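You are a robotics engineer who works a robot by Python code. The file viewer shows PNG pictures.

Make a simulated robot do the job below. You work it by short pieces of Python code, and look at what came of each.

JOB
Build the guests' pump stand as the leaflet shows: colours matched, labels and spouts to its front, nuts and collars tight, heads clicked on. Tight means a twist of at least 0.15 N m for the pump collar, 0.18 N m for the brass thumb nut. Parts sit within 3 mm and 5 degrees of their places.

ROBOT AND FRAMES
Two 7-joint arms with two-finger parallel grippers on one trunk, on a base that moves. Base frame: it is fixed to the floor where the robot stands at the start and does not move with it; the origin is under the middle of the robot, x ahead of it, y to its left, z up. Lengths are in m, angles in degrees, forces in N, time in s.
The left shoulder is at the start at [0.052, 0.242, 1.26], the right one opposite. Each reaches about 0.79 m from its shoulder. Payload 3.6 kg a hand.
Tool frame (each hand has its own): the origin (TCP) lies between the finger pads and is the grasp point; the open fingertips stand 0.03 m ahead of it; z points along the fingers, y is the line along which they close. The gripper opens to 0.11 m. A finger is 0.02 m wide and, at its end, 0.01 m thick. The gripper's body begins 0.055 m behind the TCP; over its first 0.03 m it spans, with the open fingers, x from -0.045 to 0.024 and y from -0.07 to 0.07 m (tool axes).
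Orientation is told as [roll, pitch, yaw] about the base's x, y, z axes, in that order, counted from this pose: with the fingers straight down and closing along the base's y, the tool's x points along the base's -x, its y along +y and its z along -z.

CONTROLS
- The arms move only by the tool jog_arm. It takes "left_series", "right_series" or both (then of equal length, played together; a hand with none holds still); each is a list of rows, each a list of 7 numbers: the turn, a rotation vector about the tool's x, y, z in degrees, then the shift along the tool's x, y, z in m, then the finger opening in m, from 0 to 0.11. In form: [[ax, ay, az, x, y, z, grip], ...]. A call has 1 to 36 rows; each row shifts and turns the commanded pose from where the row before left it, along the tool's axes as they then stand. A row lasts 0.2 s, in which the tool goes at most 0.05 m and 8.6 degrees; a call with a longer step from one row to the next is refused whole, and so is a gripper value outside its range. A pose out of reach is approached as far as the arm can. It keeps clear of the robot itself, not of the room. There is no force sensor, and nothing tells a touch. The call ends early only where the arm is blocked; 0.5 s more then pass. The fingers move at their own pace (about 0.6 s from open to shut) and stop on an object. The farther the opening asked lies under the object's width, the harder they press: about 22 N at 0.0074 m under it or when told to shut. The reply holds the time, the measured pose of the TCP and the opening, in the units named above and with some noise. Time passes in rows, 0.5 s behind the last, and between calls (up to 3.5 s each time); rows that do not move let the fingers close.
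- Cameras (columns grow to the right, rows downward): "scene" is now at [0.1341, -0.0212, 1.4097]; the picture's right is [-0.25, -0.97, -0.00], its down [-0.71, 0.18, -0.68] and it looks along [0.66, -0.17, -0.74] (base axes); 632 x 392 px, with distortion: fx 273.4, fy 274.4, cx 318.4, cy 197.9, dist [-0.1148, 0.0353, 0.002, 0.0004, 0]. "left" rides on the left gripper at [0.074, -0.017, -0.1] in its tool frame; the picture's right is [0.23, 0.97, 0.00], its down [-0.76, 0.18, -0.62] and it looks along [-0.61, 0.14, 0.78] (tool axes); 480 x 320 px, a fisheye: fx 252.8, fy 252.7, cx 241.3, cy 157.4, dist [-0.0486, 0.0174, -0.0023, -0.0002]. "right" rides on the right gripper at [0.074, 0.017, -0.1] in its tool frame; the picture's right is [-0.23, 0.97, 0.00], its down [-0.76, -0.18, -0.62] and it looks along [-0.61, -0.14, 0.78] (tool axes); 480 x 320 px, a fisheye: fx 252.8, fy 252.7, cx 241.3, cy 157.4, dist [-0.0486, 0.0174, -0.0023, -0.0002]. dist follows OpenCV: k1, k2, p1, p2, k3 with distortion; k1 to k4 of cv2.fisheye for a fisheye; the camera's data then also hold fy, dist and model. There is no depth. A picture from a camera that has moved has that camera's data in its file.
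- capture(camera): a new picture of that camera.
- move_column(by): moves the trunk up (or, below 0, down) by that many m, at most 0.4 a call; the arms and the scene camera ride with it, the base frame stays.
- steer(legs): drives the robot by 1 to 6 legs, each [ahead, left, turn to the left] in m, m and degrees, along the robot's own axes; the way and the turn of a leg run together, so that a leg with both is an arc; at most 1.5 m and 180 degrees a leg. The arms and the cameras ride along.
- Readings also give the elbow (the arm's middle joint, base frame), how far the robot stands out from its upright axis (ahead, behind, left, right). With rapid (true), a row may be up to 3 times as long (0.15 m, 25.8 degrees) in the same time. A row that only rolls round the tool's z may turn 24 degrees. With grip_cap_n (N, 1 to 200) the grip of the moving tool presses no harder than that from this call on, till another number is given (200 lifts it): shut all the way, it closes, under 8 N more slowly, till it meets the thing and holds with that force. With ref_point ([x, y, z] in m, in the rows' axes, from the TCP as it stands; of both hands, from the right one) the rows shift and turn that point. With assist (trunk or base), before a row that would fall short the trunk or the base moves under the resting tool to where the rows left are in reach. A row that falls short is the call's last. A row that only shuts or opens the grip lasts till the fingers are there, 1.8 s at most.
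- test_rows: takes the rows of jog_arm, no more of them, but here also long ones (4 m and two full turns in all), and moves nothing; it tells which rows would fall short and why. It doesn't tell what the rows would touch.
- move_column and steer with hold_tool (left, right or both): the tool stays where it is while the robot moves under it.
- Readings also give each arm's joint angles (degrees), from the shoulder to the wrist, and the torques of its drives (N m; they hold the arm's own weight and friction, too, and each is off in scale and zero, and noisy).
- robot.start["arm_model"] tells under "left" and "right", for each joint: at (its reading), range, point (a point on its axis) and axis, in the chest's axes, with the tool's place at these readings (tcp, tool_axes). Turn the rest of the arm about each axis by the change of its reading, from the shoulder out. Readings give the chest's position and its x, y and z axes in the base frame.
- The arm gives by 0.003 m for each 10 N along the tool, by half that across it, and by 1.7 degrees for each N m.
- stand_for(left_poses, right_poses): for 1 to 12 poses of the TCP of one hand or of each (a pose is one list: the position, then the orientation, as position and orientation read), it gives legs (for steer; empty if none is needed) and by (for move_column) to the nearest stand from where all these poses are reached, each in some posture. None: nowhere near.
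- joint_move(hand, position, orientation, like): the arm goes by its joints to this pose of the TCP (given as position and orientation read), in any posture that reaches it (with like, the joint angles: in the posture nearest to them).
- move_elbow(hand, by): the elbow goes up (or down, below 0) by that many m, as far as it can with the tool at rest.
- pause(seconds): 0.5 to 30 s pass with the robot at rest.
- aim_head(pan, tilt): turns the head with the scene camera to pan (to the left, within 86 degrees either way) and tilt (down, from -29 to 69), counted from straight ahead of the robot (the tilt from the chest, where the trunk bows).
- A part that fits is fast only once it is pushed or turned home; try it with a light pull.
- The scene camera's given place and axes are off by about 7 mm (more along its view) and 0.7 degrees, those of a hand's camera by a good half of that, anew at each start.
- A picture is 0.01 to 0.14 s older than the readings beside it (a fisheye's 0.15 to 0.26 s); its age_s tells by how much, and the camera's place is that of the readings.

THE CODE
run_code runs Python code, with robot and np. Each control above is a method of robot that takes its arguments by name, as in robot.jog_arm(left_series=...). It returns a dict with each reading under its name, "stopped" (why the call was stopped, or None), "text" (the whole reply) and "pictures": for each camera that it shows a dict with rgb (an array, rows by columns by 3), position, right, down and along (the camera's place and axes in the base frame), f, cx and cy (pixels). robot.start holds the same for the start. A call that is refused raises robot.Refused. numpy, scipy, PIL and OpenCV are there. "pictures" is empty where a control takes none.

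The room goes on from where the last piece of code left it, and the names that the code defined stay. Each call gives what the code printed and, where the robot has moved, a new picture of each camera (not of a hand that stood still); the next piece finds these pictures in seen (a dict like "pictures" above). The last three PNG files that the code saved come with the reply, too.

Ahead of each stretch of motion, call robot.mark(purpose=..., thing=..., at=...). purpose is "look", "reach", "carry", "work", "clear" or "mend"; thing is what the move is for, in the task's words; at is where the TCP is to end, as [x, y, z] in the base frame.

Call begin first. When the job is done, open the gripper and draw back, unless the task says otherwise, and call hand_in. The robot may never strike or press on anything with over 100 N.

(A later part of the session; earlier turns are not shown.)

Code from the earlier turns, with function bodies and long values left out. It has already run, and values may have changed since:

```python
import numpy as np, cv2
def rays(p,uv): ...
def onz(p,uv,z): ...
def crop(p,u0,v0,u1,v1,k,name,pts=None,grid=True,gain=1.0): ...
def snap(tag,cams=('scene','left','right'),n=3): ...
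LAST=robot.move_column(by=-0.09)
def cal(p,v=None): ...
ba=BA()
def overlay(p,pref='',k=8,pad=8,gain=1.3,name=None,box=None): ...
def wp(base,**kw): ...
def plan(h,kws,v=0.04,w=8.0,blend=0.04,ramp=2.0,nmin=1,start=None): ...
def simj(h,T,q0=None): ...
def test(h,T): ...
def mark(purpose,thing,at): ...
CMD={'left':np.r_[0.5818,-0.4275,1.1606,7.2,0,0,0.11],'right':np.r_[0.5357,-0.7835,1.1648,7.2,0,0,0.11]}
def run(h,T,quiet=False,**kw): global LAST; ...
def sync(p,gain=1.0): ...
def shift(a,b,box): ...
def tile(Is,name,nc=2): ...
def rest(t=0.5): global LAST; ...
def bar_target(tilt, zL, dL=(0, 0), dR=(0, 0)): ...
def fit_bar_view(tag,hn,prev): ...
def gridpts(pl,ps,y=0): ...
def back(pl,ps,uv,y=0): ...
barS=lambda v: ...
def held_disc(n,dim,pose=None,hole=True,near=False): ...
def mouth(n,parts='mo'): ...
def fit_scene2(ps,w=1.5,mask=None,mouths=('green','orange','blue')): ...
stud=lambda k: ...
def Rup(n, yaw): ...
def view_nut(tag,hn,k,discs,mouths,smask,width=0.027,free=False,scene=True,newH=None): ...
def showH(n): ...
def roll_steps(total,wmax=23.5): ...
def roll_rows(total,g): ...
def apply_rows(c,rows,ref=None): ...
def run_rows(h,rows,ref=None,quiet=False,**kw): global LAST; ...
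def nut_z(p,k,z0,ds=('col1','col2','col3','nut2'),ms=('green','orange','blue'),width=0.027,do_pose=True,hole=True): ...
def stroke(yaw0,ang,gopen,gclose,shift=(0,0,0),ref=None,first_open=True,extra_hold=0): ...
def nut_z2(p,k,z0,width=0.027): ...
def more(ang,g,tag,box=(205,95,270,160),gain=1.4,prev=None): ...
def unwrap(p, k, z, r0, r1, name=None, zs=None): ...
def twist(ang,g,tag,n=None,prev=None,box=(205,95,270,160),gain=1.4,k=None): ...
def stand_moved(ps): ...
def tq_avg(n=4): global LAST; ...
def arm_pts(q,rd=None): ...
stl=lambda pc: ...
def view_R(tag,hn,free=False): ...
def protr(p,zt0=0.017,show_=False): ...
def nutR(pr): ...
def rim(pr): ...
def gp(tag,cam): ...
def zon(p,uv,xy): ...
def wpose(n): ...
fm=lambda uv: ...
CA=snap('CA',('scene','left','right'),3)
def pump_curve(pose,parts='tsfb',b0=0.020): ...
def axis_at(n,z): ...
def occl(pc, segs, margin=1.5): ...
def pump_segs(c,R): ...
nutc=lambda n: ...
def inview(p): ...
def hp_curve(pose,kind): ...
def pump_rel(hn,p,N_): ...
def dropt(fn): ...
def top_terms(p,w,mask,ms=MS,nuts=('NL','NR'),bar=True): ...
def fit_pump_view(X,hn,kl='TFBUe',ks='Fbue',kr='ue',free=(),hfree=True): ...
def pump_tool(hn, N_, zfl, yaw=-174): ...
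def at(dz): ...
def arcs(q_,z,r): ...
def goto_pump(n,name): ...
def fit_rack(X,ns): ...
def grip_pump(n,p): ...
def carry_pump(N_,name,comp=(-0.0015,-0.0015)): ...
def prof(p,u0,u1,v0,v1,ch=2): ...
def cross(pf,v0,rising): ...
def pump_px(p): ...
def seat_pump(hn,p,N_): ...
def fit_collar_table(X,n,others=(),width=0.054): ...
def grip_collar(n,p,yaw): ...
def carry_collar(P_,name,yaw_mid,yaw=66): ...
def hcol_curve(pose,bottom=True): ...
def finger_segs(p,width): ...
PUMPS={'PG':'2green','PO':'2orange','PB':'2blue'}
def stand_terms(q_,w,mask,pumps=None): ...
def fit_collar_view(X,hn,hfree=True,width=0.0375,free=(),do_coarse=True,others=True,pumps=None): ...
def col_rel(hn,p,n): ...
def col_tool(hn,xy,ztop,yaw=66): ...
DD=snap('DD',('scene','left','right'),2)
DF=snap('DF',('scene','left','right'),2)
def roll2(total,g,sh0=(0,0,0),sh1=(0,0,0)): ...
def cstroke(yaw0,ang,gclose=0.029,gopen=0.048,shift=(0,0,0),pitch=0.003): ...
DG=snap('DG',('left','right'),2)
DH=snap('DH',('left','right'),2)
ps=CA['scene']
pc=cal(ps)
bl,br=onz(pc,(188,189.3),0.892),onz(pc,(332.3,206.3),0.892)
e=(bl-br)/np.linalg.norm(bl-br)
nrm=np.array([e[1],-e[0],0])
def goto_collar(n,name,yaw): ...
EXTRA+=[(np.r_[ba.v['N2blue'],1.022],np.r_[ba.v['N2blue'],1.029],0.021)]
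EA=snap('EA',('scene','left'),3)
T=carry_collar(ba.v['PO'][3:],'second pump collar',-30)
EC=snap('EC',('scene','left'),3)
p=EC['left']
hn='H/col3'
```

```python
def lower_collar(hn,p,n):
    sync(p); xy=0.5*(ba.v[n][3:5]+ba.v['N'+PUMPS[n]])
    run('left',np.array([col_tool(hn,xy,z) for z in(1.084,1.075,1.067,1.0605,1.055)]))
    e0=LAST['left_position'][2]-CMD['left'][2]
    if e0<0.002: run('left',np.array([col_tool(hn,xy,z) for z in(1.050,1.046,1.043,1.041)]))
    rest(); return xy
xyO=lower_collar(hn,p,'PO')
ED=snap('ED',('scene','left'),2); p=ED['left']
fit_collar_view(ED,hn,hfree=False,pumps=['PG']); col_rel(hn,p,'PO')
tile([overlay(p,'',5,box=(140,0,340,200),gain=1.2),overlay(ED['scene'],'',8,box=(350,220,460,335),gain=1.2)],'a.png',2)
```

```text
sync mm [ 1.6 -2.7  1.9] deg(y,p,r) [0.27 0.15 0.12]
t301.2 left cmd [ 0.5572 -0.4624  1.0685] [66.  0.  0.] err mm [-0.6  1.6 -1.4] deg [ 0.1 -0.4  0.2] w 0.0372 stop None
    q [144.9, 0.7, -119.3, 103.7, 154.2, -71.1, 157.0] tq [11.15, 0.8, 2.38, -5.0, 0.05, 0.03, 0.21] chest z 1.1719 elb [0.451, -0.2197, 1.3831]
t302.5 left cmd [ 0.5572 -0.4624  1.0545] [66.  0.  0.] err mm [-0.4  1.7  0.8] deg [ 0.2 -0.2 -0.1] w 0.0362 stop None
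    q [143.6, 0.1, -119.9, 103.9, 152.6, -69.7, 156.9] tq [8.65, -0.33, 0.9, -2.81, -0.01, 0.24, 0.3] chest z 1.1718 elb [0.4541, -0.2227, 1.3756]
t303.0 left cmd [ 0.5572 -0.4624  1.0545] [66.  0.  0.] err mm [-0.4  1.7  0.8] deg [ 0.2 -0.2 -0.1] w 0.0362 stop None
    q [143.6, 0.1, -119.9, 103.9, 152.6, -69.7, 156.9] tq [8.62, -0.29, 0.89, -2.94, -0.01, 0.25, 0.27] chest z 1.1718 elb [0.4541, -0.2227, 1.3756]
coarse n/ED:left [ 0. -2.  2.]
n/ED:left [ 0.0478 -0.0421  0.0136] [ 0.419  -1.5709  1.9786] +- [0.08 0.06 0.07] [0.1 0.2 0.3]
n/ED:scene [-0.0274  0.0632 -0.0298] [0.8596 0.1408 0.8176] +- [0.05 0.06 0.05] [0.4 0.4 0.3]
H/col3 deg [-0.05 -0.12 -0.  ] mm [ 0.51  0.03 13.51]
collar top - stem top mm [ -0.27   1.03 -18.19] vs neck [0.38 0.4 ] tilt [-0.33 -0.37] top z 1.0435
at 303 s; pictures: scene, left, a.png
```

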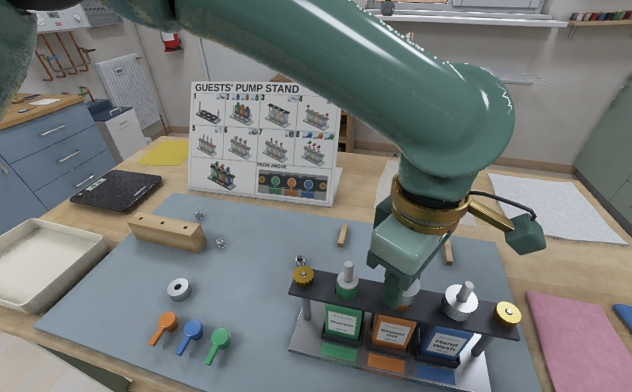

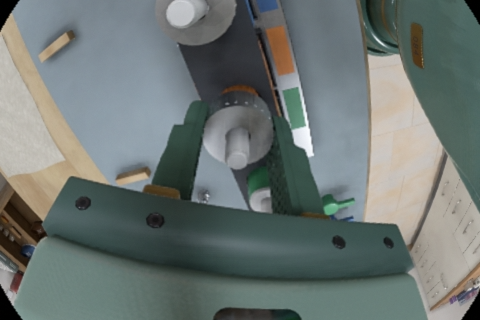

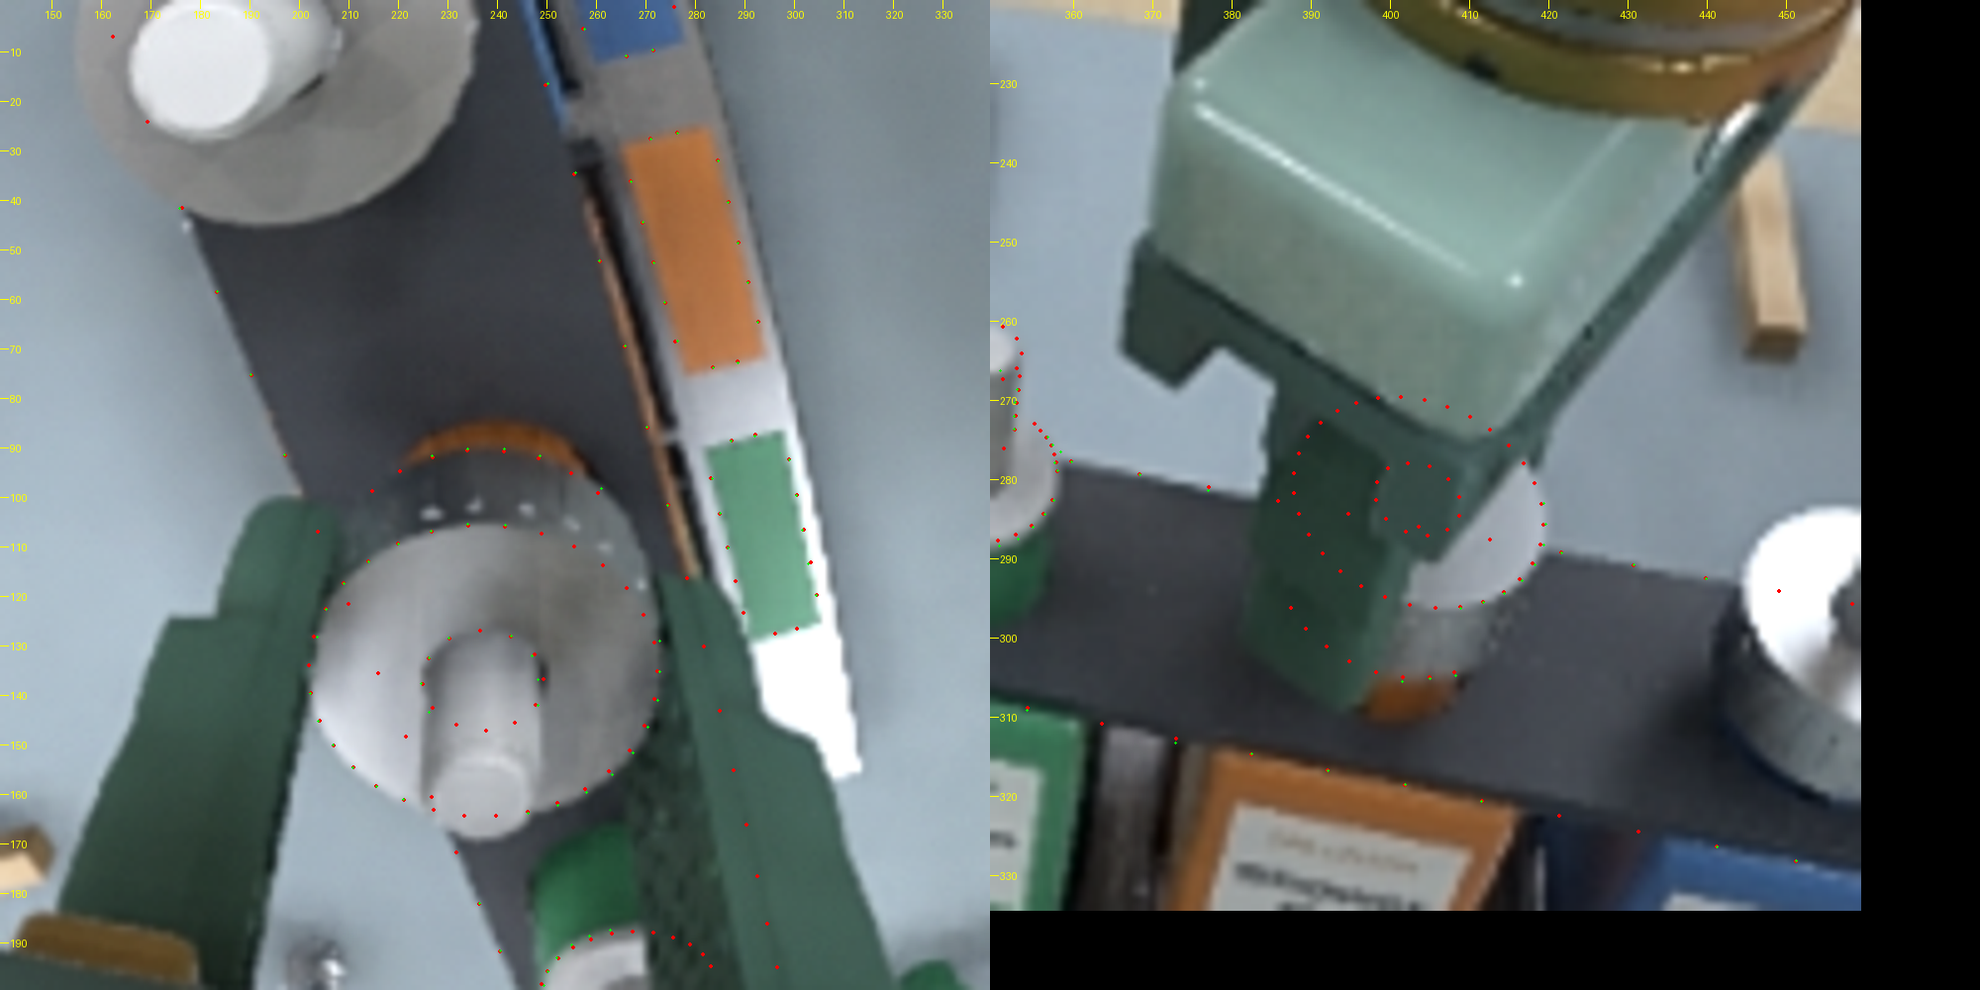

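```python
rows=roll_rows(345,0.029); print(robot.test_rows(left_series=rows)['text'])
mark('work','second pump collar',[xyO[0],xyO[1],1.048])
run_rows('left',rows,[ba.v[hn][3],ba.v[hn][4],0]); rest()
EE=snap('EE',('scene','left'),2); p=EE['left']
fit_collar_view(EE,hn,hfree=False,pumps=['PG']); col_rel(hn,p,'PO')
def stem_px(p):
    pf=p['rgb'][160:188,233:241].astype(float); g=pf[...,2].mean(1); return cross(g,160,False)
print([stem_px(x['left']) for x in(DD,DF,DG,DH,ED,EE)])
tile([overlay(p,'',5,box=(140,0,340,200),gain=1.2)],'a.png',1)
```

```text
every row is in reach
t306.6 left cmd [ 0.557  -0.4623  1.0545] [-279.    0.    0.] err mm [-1.8  2.2 -1.9] deg [ 0.   0.  -0.1] w 0.0362 stop None
    q [94.6, 5.7, -71.9, 104.5, 142.5, -138.5, -135.4] tq [13.71, -3.66, 5.81, -0.57, -0.42, -0.42, 0.2] chest z 1.1721 elb [0.5287, -0.1866, 1.1521]
t307.1 left cmd [ 0.557  -0.4623  1.0545] [-279.    0.    0.] err mm [-1.8  2.2 -1.9] deg [ 0.   0.  -0.1] w 0.0362 stop None
    q [94.6, 5.7, -71.9, 104.4, 142.5, -138.5, -135.4] tq [14.35, -3.52, 5.68, -0.35, -0.3, -0.15, 0.3] chest z 1.1721 elb [0.5287, -0.1866, 1.1521]
coarse n/EE:left [ 1. -1.  1.]
n/EE:left [-0.0788 -0.0479  0.0166] [ 0.9608 -1.1151  0.8449] +- [0.09 0.07 0.07] [0.1 0.3 0.3]
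n/EE:scene [ 0.0488  0.0536 -0.0532] [ 0.7952 -0.3619  0.9161] +- [0.06 0.06 0.05] [0.4 0.5 0.3]
H/col3 deg [-0.05 -0.12 -0.  ] mm [ 0.51  0.03 13.51]
collar top - stem top mm [ -0.41   1.7  -22.01] vs neck [0.24 1.06] tilt [-0.19 -0.05] top z 1.0397
[np.float64(168.97), np.float64(173.32), np.float64(176.02), np.float64(181.33), np.float64(168.86), np.float64(172.79)]
at 307 s; pictures: scene, left, a.png
```

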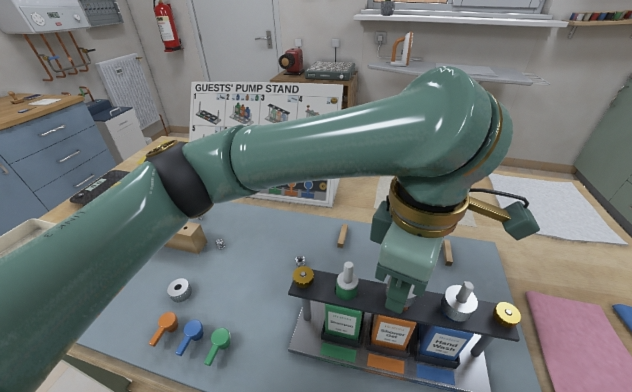

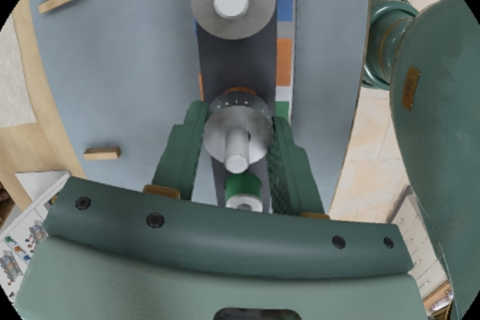

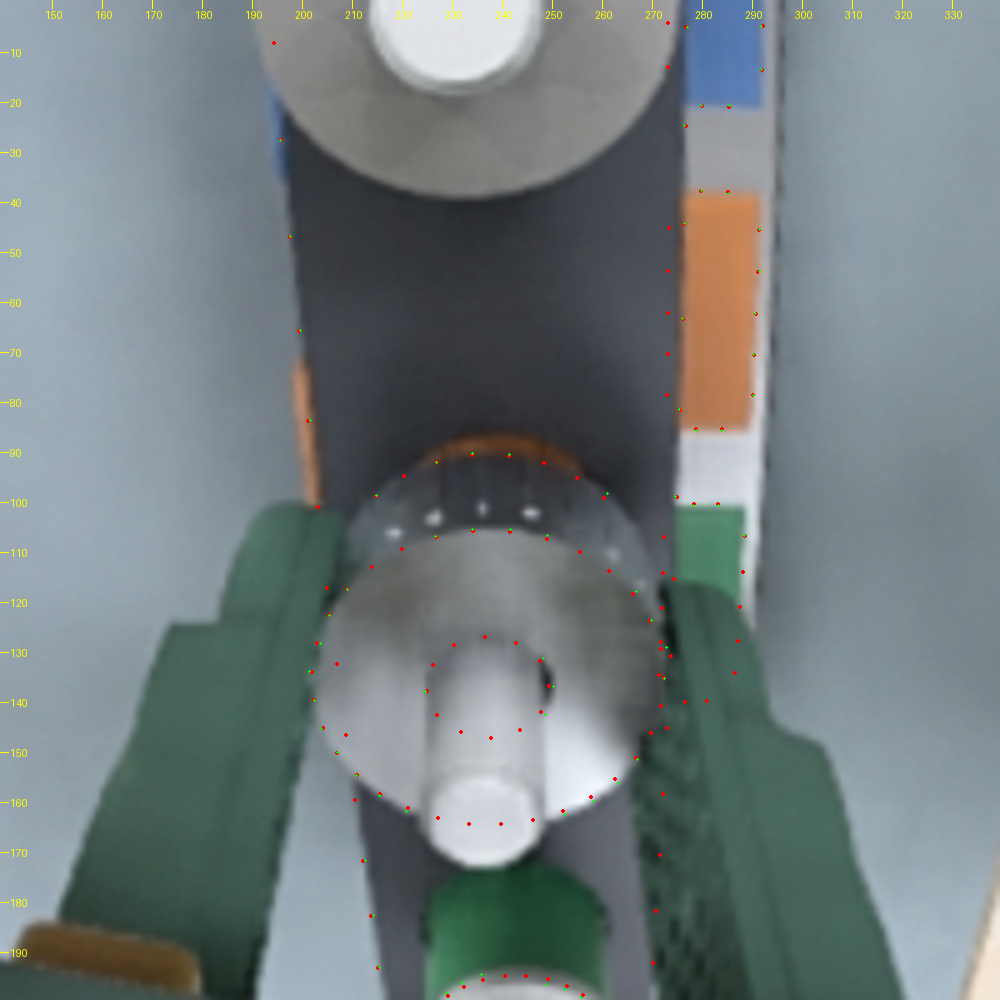

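```python
cstroke(66,345,shift=(0,-0.0006,-0.001))
EF=snap('EF',('left',),1); print(stem_px(EF['left']))
assert LAST['left_joint torques'][6]>0.15
cstroke(66,345)
EG=snap('EG',('scene','left'),2); p=EG['left']; print(stem_px(p))
hn2='H/col3b'; ba.add(hn2,ba.v[hn].copy(),np.r_[np.radians([0.5,0.7,0.01]),0.002,0.0007,0.002],reset=True)
fit_collar_view(EG,hn2,pumps=['PG']); col_rel(hn2,p,'PO')
tile([overlay(p,'',5,box=(140,0,340,200),gain=1.2),crop(p,200,85,275,135,12,None,gain=1.8)],'a.png',2)
```

```text
t315.1 left cmd [ 0.557  -0.4629  1.0506] [-279.    0.    0.] err mm [-1.1  1.5 -0.6] deg [-0.  -0.1 -0. ] w 0.0374 stop None
    q [94.5, 5.8, -72.7, 104.4, 141.2, -137.1, -136.5] tq [13.82, -3.77, 4.46, 0.01, -0.09, -0.1, 0.21] chest z 1.1729 elb [0.5289, -0.1849, 1.1544]
t315.6 left cmd [ 0.557  -0.4629  1.0506] [-279.    0.    0.] err mm [-1.1  1.5 -0.6] deg [-0.  -0.2  0.1] w 0.0374 stop None
    q [94.5, 5.8, -72.7, 104.4, 141.2, -137.1, -136.4] tq [13.69, -3.37, 4.84, -0.33, -0.2, -0.09, 0.32] chest z 1.1728 elb [0.5289, -0.1849, 1.1544]
179.04
t323.7 left cmd [ 0.557  -0.4629  1.0478] [-279.    0.    0.] err mm [-0.6  2.4 -1.9] deg [-0.1  0.  -0.4] w 0.0361 stop None
    q [94.2, 6.0, -72.8, 104.7, 140.9, -136.8, -137.0] tq [14.0, -3.06, 5.35, -0.38, -0.55, -0.47, 0.26] chest z 1.1728 elb [0.5291, -0.1842, 1.1506]
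t324.2 left cmd [ 0.557  -0.4629  1.0478] [-279.    0.    0.] err mm [-0.6  2.4 -1.9] deg [-0.1 -0.2 -0.2] w 0.0361 stop None
    q [94.3, 6.0, -72.8, 104.7, 140.9, -136.8, -136.8] tq [14.58, -3.59, 5.73, -0.09, -0.39, -0.22, 0.37] chest z 1.1728 elb [0.5291, -0.1842, 1.1506]
183.32
coarse H/col3b [ 1.  0. -3.]
coarse n/EG:left [ 1. -2.  1.]
n/EG:left [-0.0667  0.0225 -0.0024] [ 0.4245 -1.2121  0.5016] +- [0.09 0.08 0.08] [0.1 0.3 0.4]
n/EG:scene [ 0.0313  0.0577 -0.0631] [ 0.7312 -0.5299  0.8848] +- [0.06 0.06 0.05] [0.4 0.5 0.3]
H/col3b deg [-0.05  0.1  -0.  ] mm [ 1.16  0.1  10.89]
collar top - stem top mm [ -0.5    0.85 -25.92] vs neck [0.15 0.21] tilt [-0.17  0.28] top z 1.0358
at 324 s; pictures: scene, left, a.png
```

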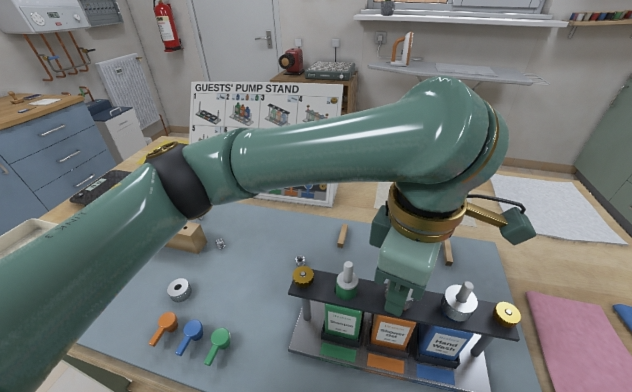

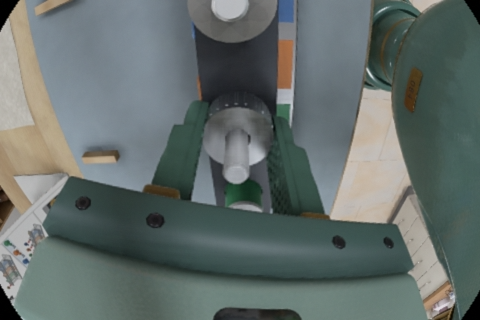

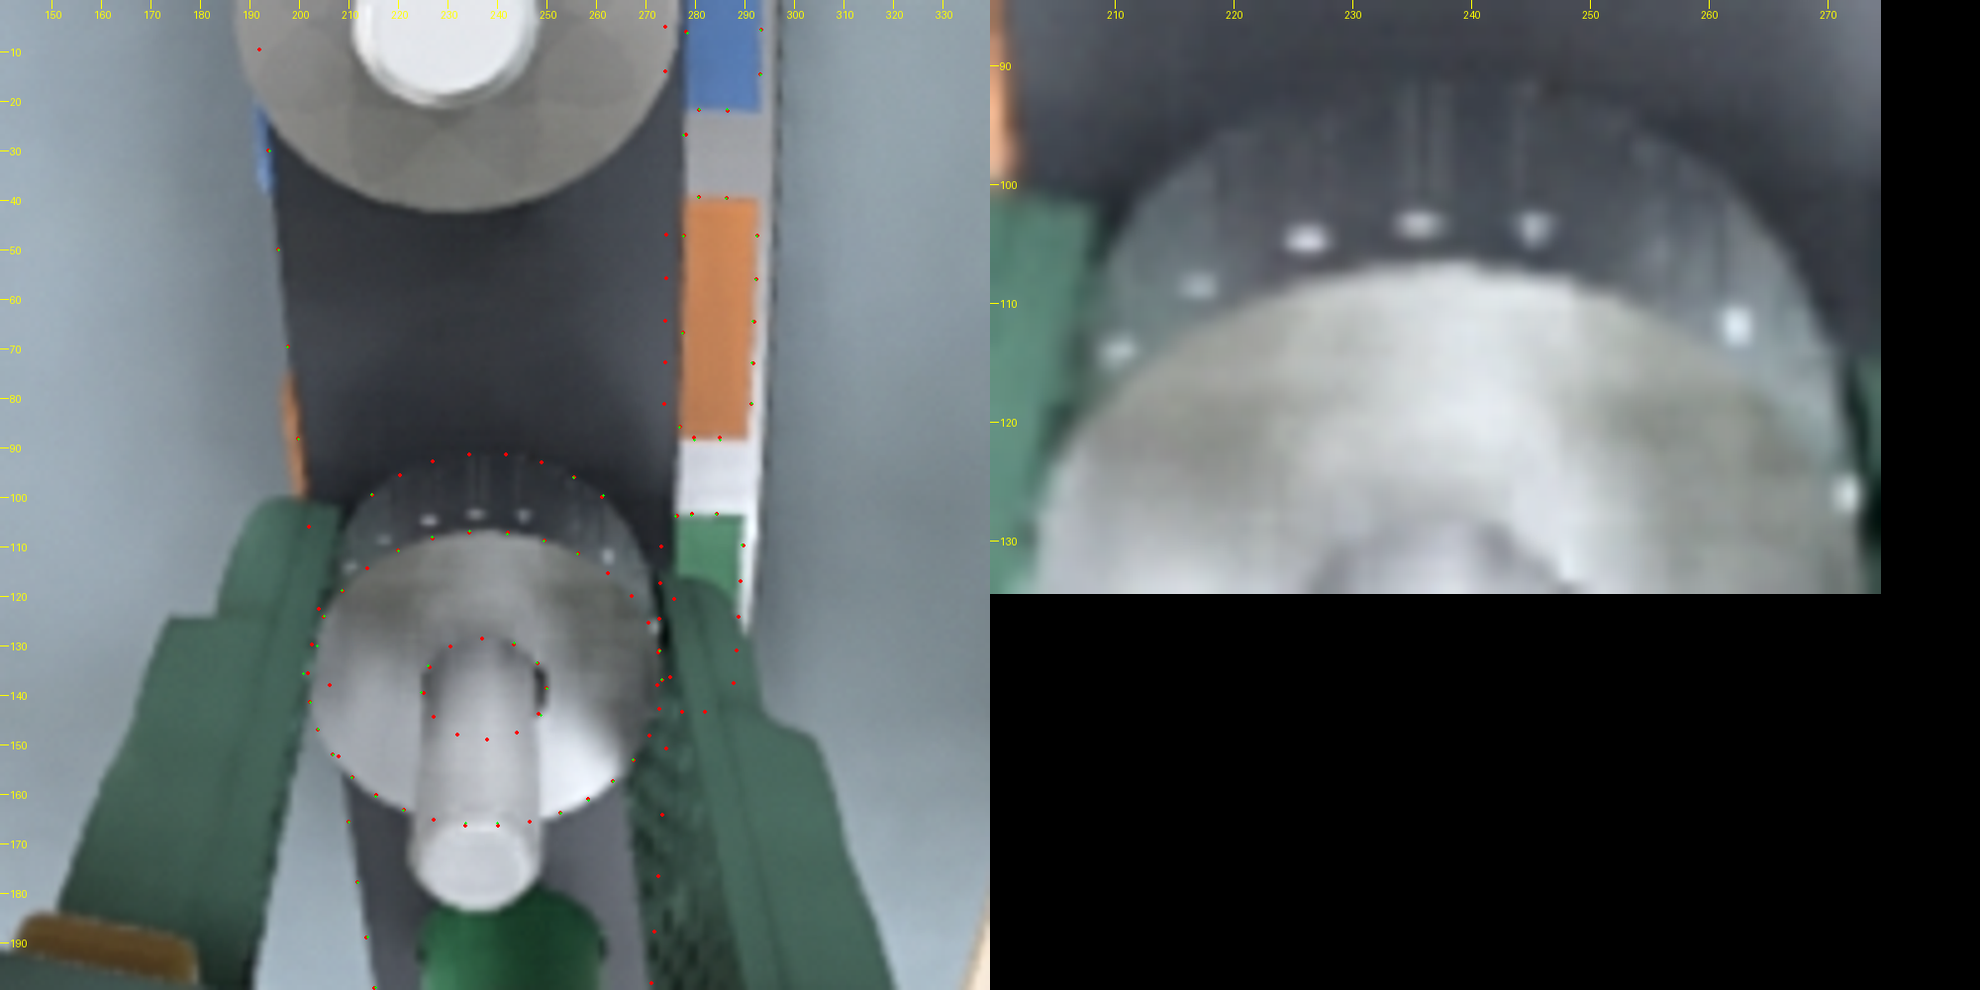

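```python
def finish_collar(tag,shift=(0,0,0),ang=100):
    cstroke(-50,ang,pitch=0.002,shift=shift)
    X1=snap(tag+'1',('left',),3)
    run_rows('left',[[0,0,11.25,0,0,0,0.029]]*2); rest()
    X2=snap(tag+'2',('scene','left'),3)
    tile([crop(x['left'],200,85,275,135,12,None,gain=1.6) for x in(X1,X2)],'a.png',1); print(stem_px(X1['left']),stem_px(X2['left']))
    return X1,X2
EH,EI=finish_collar('EH',shift=(0,-0.0004,0.0008))
```

```text
t329.6 left cmd [ 0.557  -0.4633  1.048 ] [-150.    0.    0.] err mm [ 1.1  2.5 -1.3] deg [ 0.1 -0.1  0.4] w 0.0374 stop None
    q [118.2, 8.1, -96.0, 104.3, 137.7, -99.2, -32.1] tq [13.15, -2.61, 4.74, -1.72, 0.32, 0.09, 0.01] chest z 1.1706 elb [0.5121, -0.1769, 1.2658]
t330.1 left cmd [ 0.557  -0.4633  1.048 ] [-150.    0.    0.] err mm [ 1.1  2.5 -1.3] deg [ 0.1 -0.2  0.3] w 0.0374 stop None
    q [118.2, 8.1, -96.0, 104.3, 137.8, -99.2, -32.2] tq [12.78, -2.59, 4.88, -1.67, 0.51, 0.12, 0.08] chest z 1.1706 elb [0.5155, -0.1781, 1.2666]
t330.9 left cmd [ 0.557  -0.4633  1.048 ] [-172.5    0.     0. ] err mm [ 0.6  1.5 -1.2] deg [-0.1 -0.2  1. ] w 0.0375 stop None
    q [113.9, 8.5, -91.7, 104.4, 137.1, -105.0, -50.2] tq [12.49, -1.63, 4.92, -0.8, 0.23, -0.46, -0.16] chest z 1.1705 elb [0.5183, -0.1726, 1.2452]
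t331.4 left cmd [ 0.557  -0.4633  1.048 ] [-172.5    0.     0. ] err mm [ 0.5  1.5 -1.2] deg [-0.1 -0.   0.7] w 0.037 stop None
    q [113.9, 8.5, -91.7, 104.4, 137.0, -105.1, -50.4] tq [12.54, -2.15, 4.48, -1.24, 0.53, -0.42, -0.11] chest z 1.1706 elb [0.5183, -0.1726, 1.2452]
169.73 169.9
at 331 s; pictures: scene, left, a.png
```

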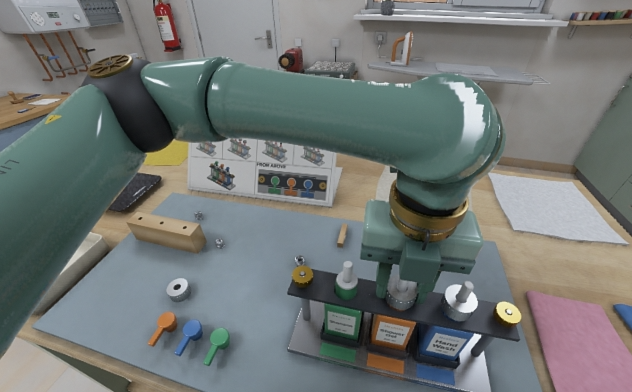

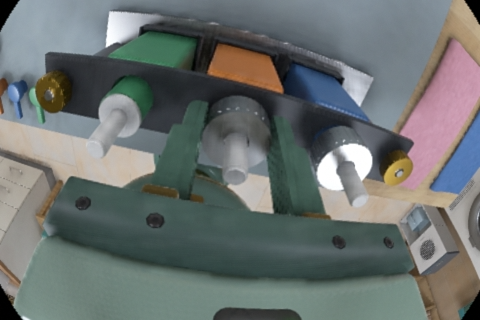

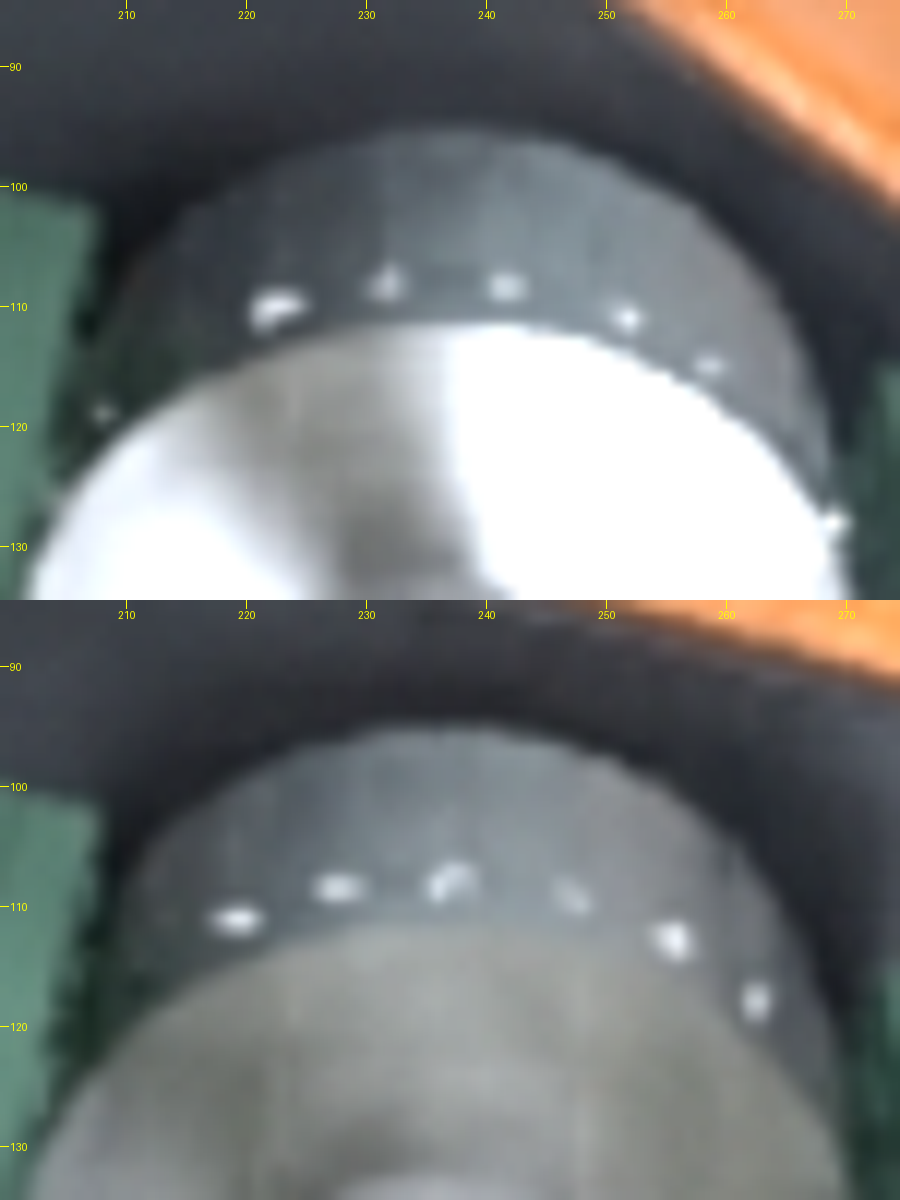

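```python
BARE=['PG']; EXTRA+=[(np.r_[ba.v['N2orange'],1.022],np.r_[ba.v['N2orange'],1.029],0.021)]
T=goto_collar('col1','third pump collar',-70)
mark('reach','third pump collar',[ba.v['col1'][0],ba.v['col1'][1],0.9268])
run('left',T); rest()
FA=snap('FA',('scene','left'),3); p=FA['left']
fit_collar_table(FA,'col1')
for nm_,bx in(('base right',(400,350,490,390)),('base left',(285,335,365,372)),('rest',(435,232,462,270)),('nutL',(285,262,320,298)),('nutR',(488,295,525,340))): print(nm_,shift(EA['scene']['rgb'],FA['scene']['rgb'],bx))
tile([overlay(p,'',4,box=(60,0,400,200),gain=1.2),crop(FA['scene'],280,250,530,392,5,None,gain=1.2)],'a.png',1)
```

```text
17 every row is in reach [ 118.   76. -121.  127.  113.  -91.    0.] [[0.284, 0.077, 1.186], [0.369, 0.037, 1.162], [0.507, -0.094, 1.116]]
[[   0.557   -0.463    1.048 -172.5  ]
 [   0.557   -0.463    1.058 -172.5  ]
 [   0.557   -0.463    1.089 -172.498]
 [   0.554   -0.437    1.112 -167.053]
 [   0.548   -0.398    1.109 -158.966]
 [   0.543   -0.359    1.106 -150.878]]
t335.5 left cmd [ 0.5073 -0.0936  0.965 ] [-70.   0.   0.] err mm [ 0.6  1.5 -2.4] deg [ 0.1 -0.4 -0.1] w 0.0542 stop None
    q [121.1, 77.0, -117.7, 127.9, 119.5, -98.3, 2.8] tq [7.57, -6.9, 4.4, -0.55, 0.1, -0.12, 0.31] chest z 1.1716 elb [0.2755, 0.0796, 1.1941]
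t336.0 left cmd [ 0.5073 -0.0936  0.965 ] [-70.   0.   0.] err mm [ 0.8  1.6 -2.1] deg [ 0.2 -0.3 -0.1] w 0.0542 stop None
    q [121.1, 76.9, -117.7, 127.8, 119.7, -98.4, 2.8] tq [8.25, -6.24, 4.61, -0.35, 0.1, -0.03, 0.23] chest z 1.1716 elb [0.278, 0.0782, 1.1947]
coarse n/FA:left [1. 0. 0.]
n/FA:left [ 0.0005 -0.0093  0.0004] [0.5529 0.3955 0.48  ] +- [0.1 0.1 0.1] [0.2 0.2 0.4]
col1 [ 0.5073 -0.0935  0.9143] [0.1 0.1 0.1]
tcp [ 0.5079 -0.0919  0.9633] collar in tool [-1.4 -1.4 49. ]
base right [ 0.04 -0.13]
base left [-0.24 -0.62]
rest [ 0.19 -0.22]
nutL [0.19 0.08]
nutR [ 0.11 -0.31]
at 336 s; pictures: scene, left, a.png
```

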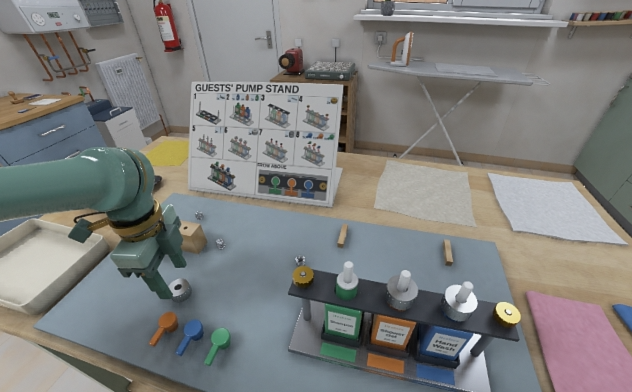

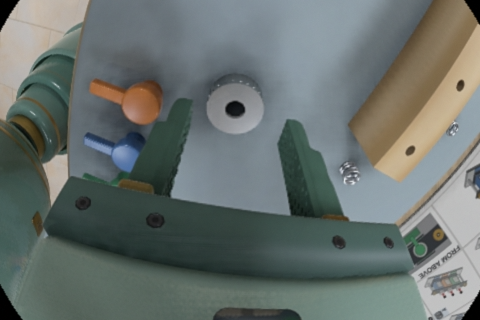

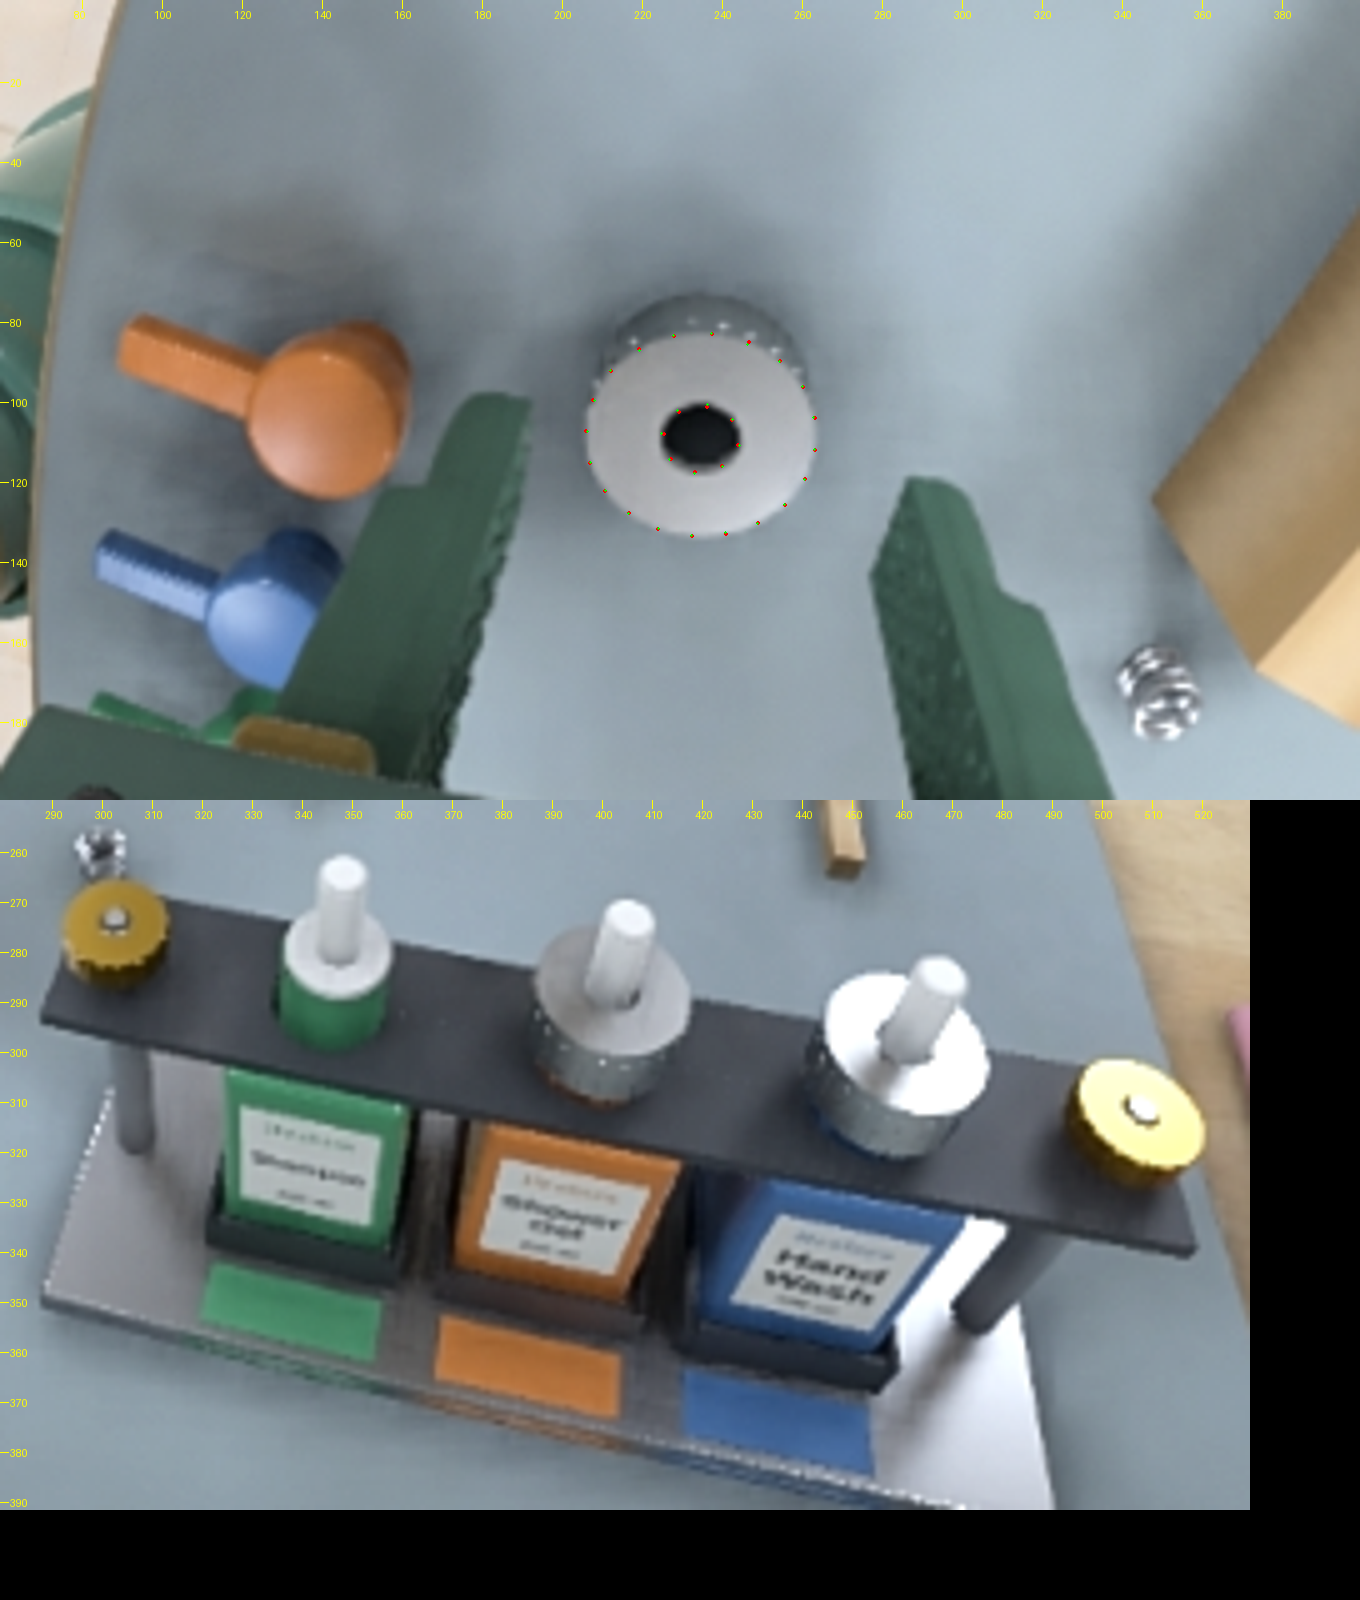

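```python
grip_collar('col1',p,-70)
FB=snap('FB',('left',),2)
assert 0.036<LAST['left_gripper_width']<0.0385
T=carry_collar(ba.v['PG'][3:],'third pump collar',-30)
run('left',T); rest()
FC=snap('FC',('scene','left'),3); p=FC['left']
hn='H/col1'; ba.add(hn,[0,0,0,0,0,0.0125],np.r_[np.radians([0.5,0.7,0.01]),0.002,0.0007,0.002],reset=True)
ba.p0['PG'][:]=ba.v['PG']; ba.sg['PG'][5]=0.0002
fit_collar_view(FC,hn,free=('PG',)); col_rel(hn,p,'PG')
tile([overlay(p,'',5,box=(140,0,340,200),gain=1.2),overlay(FC['scene'],'',8,box=(290,210,400,325),gain=1.2)],'a.png',2)
```

```text
sync mm [ 0.5  1.8 -1.7] deg(y,p,r) [-0.08  0.09  0.37]
t338.1 left cmd [ 0.5073 -0.0935  0.9268] [-70.   0.   0.] err mm [-1.1  0.5  0.7] deg [-0.3 -0.  -0. ] w 0.0363 stop None
    q [115.2, 76.2, -118.7, 127.0, 112.6, -91.9, 0.6] tq [7.89, -5.49, 3.71, -0.43, 0.08, -0.12, 0.31] chest z 1.1717 elb [0.2798, 0.0805, 1.1854]
19 every row is in reach
t342.4 left cmd [ 0.5489 -0.3941  1.101 ] [66.  0.  0.] err mm [1.8 0.3 1.1] deg [-0.1  0.   0.2] w 0.0363 stop None
    q [147.9, 14.2, -119.0, 111.0, 155.0, -77.6, 155.7] tq [10.72, -0.82, 2.8, -4.57, 0.1, 0.01, 0.26] chest z 1.1711 elb [0.4239, -0.1508, 1.3884]
t342.9 left cmd [ 0.5489 -0.3941  1.101 ] [66.  0.  0.] err mm [1.3 0.6 1.5] deg [-0.1  0.1  0.2] w 0.0363 stop None
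    q [148.0, 14.3, -118.9, 111.1, 155.1, -77.7, 155.6] tq [11.16, -0.46, 3.16, -4.54, 0.13, 0.01, 0.25] chest z 1.1711 elb [0.4259, -0.1504, 1.393]
coarse H/col1 [-0.5  0.   1. ]
coarse n/FC:left [ 1. -2.  2.]
n/FC:left [-0.1278  0.0326  0.0345] [ 1.1144 -0.6629  0.0394] +- [0.08 0.07 0.09] [0.2 0.2 0.4]
n/FC:scene [-0.0292  0.0859 -0.0422] [ 0.8325 -0.1737  1.1636] +- [0.05 0.06 0.05] [0.4 0.5 0.3]
PG [-0.0021  0.0242 -0.      0.5492 -0.3939  1.0611] [3.1 3.8 0.2 0.1 0.1 0.1]
H/col1 deg [-0.22 -0.    0.  ] mm [-0.35  0.18 13.51]
collar top - stem top mm [ 2.03  1.06 27.12] vs neck [2.69 0.53] tilt [-0.04  0.26] top z 1.0882
at 343 s; pictures: scene, left, a.png
```

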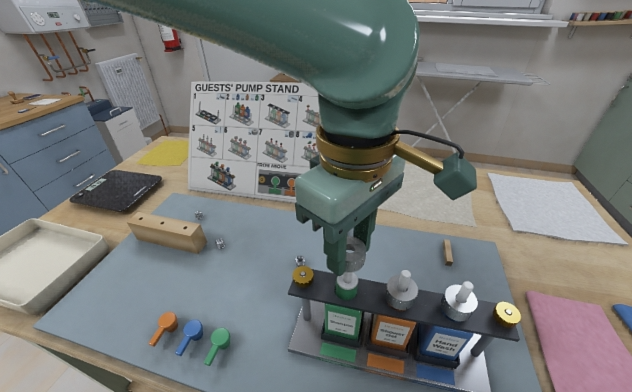

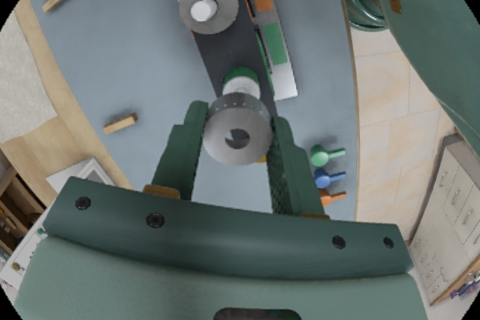

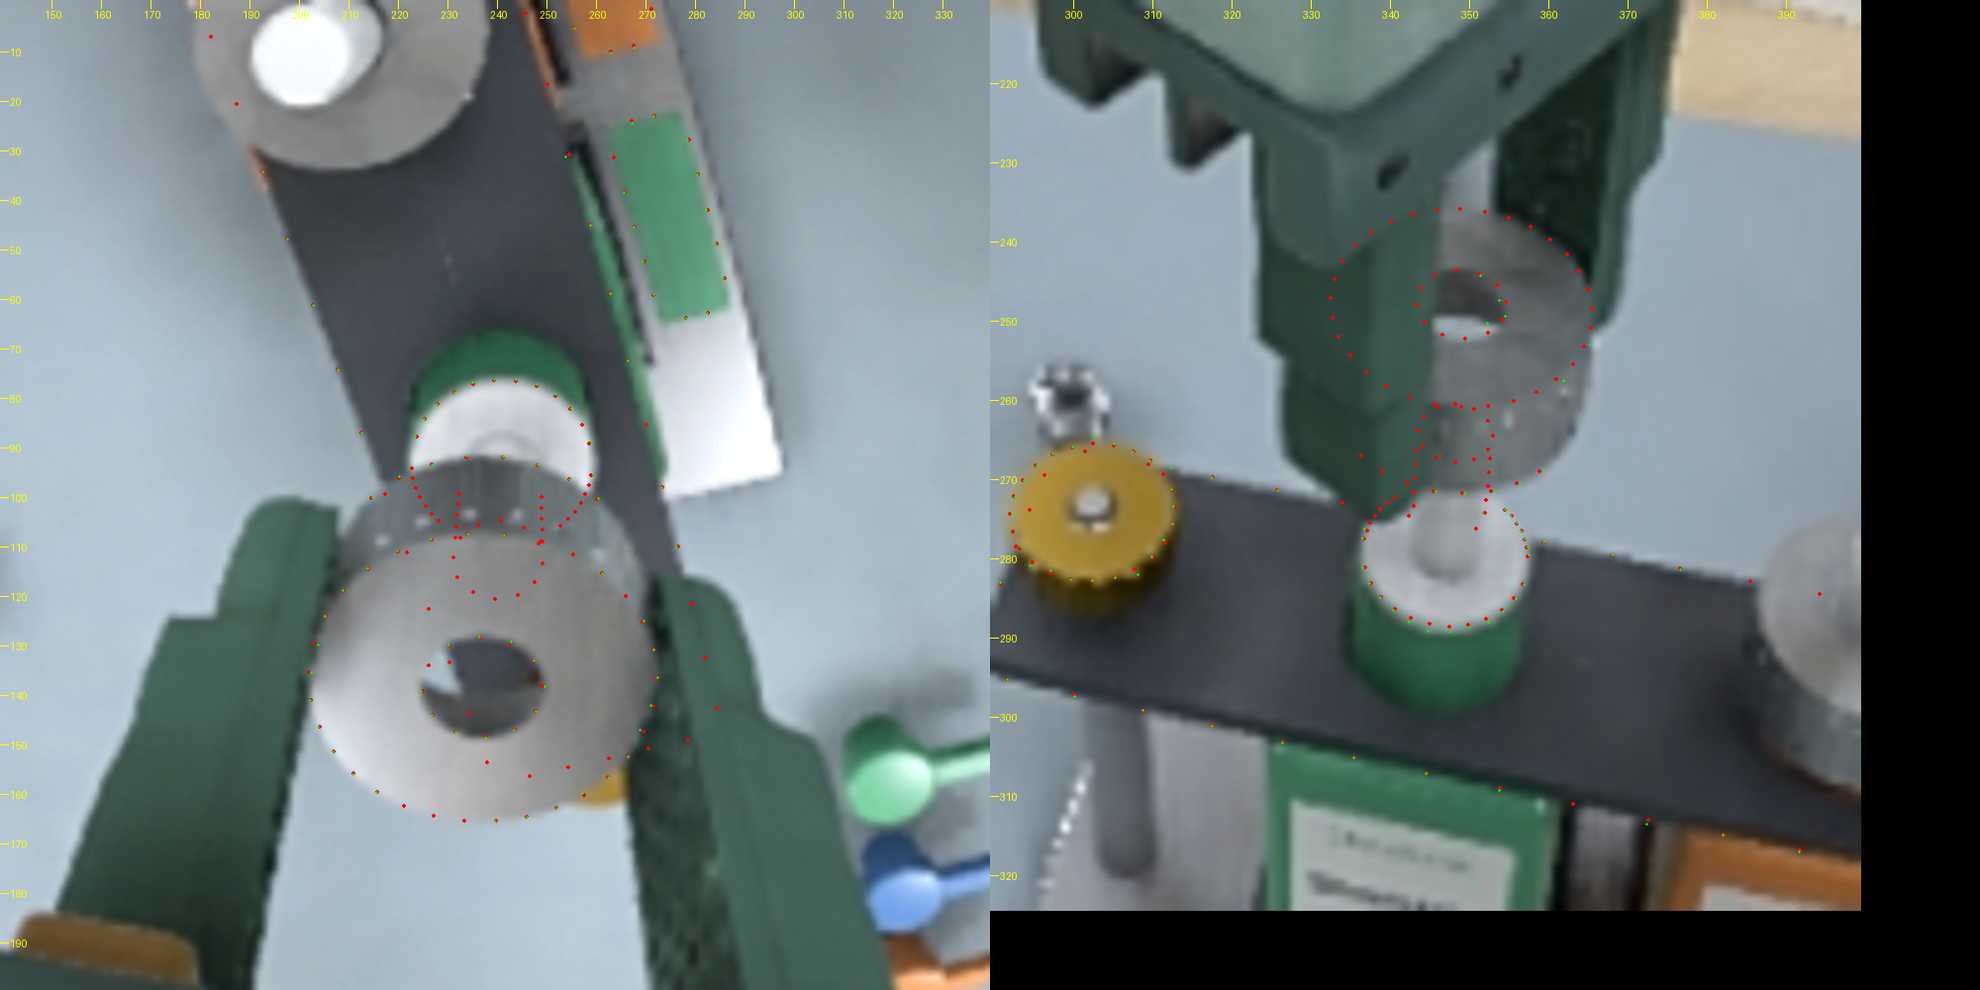

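```python
xyG=lower_collar(hn,p,'PG')
FD=snap('FD',('scene','left'),2); p=FD['left']
fit_collar_view(FD,hn,hfree=False,pumps=[]); col_rel(hn,p,'PG'); print(stem_px(p))
tile([overlay(p,'',5,box=(140,0,340,200),gain=1.2),overlay(FD['scene'],'',8,box=(290,210,400,325),gain=1.2)],'a.png',2)
```

```text
sync mm [2.4 0.9 0.7] deg(y,p,r) [0.29 0.22 0.07]
t344.2 left cmd [ 0.5489 -0.3941  1.0685] [66.  0.  0.] err mm [-1.7 -1.3  0.2] deg [-0.1  0.1 -0.3] w 0.0363 stop None
    q [144.9, 13.1, -120.6, 113.7, 149.1, -72.4, 156.5] tq [10.84, -1.12, 2.72, -3.81, 0.0, 0.13, 0.32] chest z 1.1711 elb [0.4416, -0.1537, 1.3804]
t345.2 left cmd [ 0.5489 -0.3941  1.0545] [66.  0.  0.] err mm [-2.3 -0.   6.2] deg [ 0.  -0.4 -0.1] w 0.0366 stop None
    q [144.5, 12.7, -121.2, 114.6, 147.0, -70.6, 157.3] tq [5.94, -3.14, -0.74, -0.29, 0.34, 0.03, 0.26] chest z 1.1713 elb [0.4411, -0.1555, 1.3781]
t345.9 left cmd [ 0.5489 -0.3941  1.0545] [66.  0.  0.] err mm [-2.6 -0.2  5.8] deg [-0.  -0.5 -0.2] w 0.0362 stop None
    q [144.5, 12.8, -121.1, 114.7, 146.9, -70.5, 157.2] tq [6.28, -2.32, -0.5, -1.22, 0.26, -0.02, 0.27] chest z 1.1712 elb [0.4395, -0.1572, 1.3774]
coarse n/FD:left [ 0. -2.  2.]
n/FD:left [-0.05   -0.0024  0.0183] [ 0.1385 -0.9643  0.9797] +- [0.08 0.07 0.07] [0.1 0.2 0.3]
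n/FD:scene [-0.0368  0.0551 -0.0236] [ 0.5954 -0.2163  0.9519] +- [0.06 0.06 0.05] [0.4 0.5 0.3]
H/col1 deg [-0.22 -0.    0.  ] mm [-0.35  0.18 13.51]
collar top - stem top mm [ -2.17  -1.12 -13.5 ] vs neck [-1.5  -1.65] tilt [-0.77  0.13] top z 1.0476
165.05
at 346 s; pictures: scene, left, a.png
```

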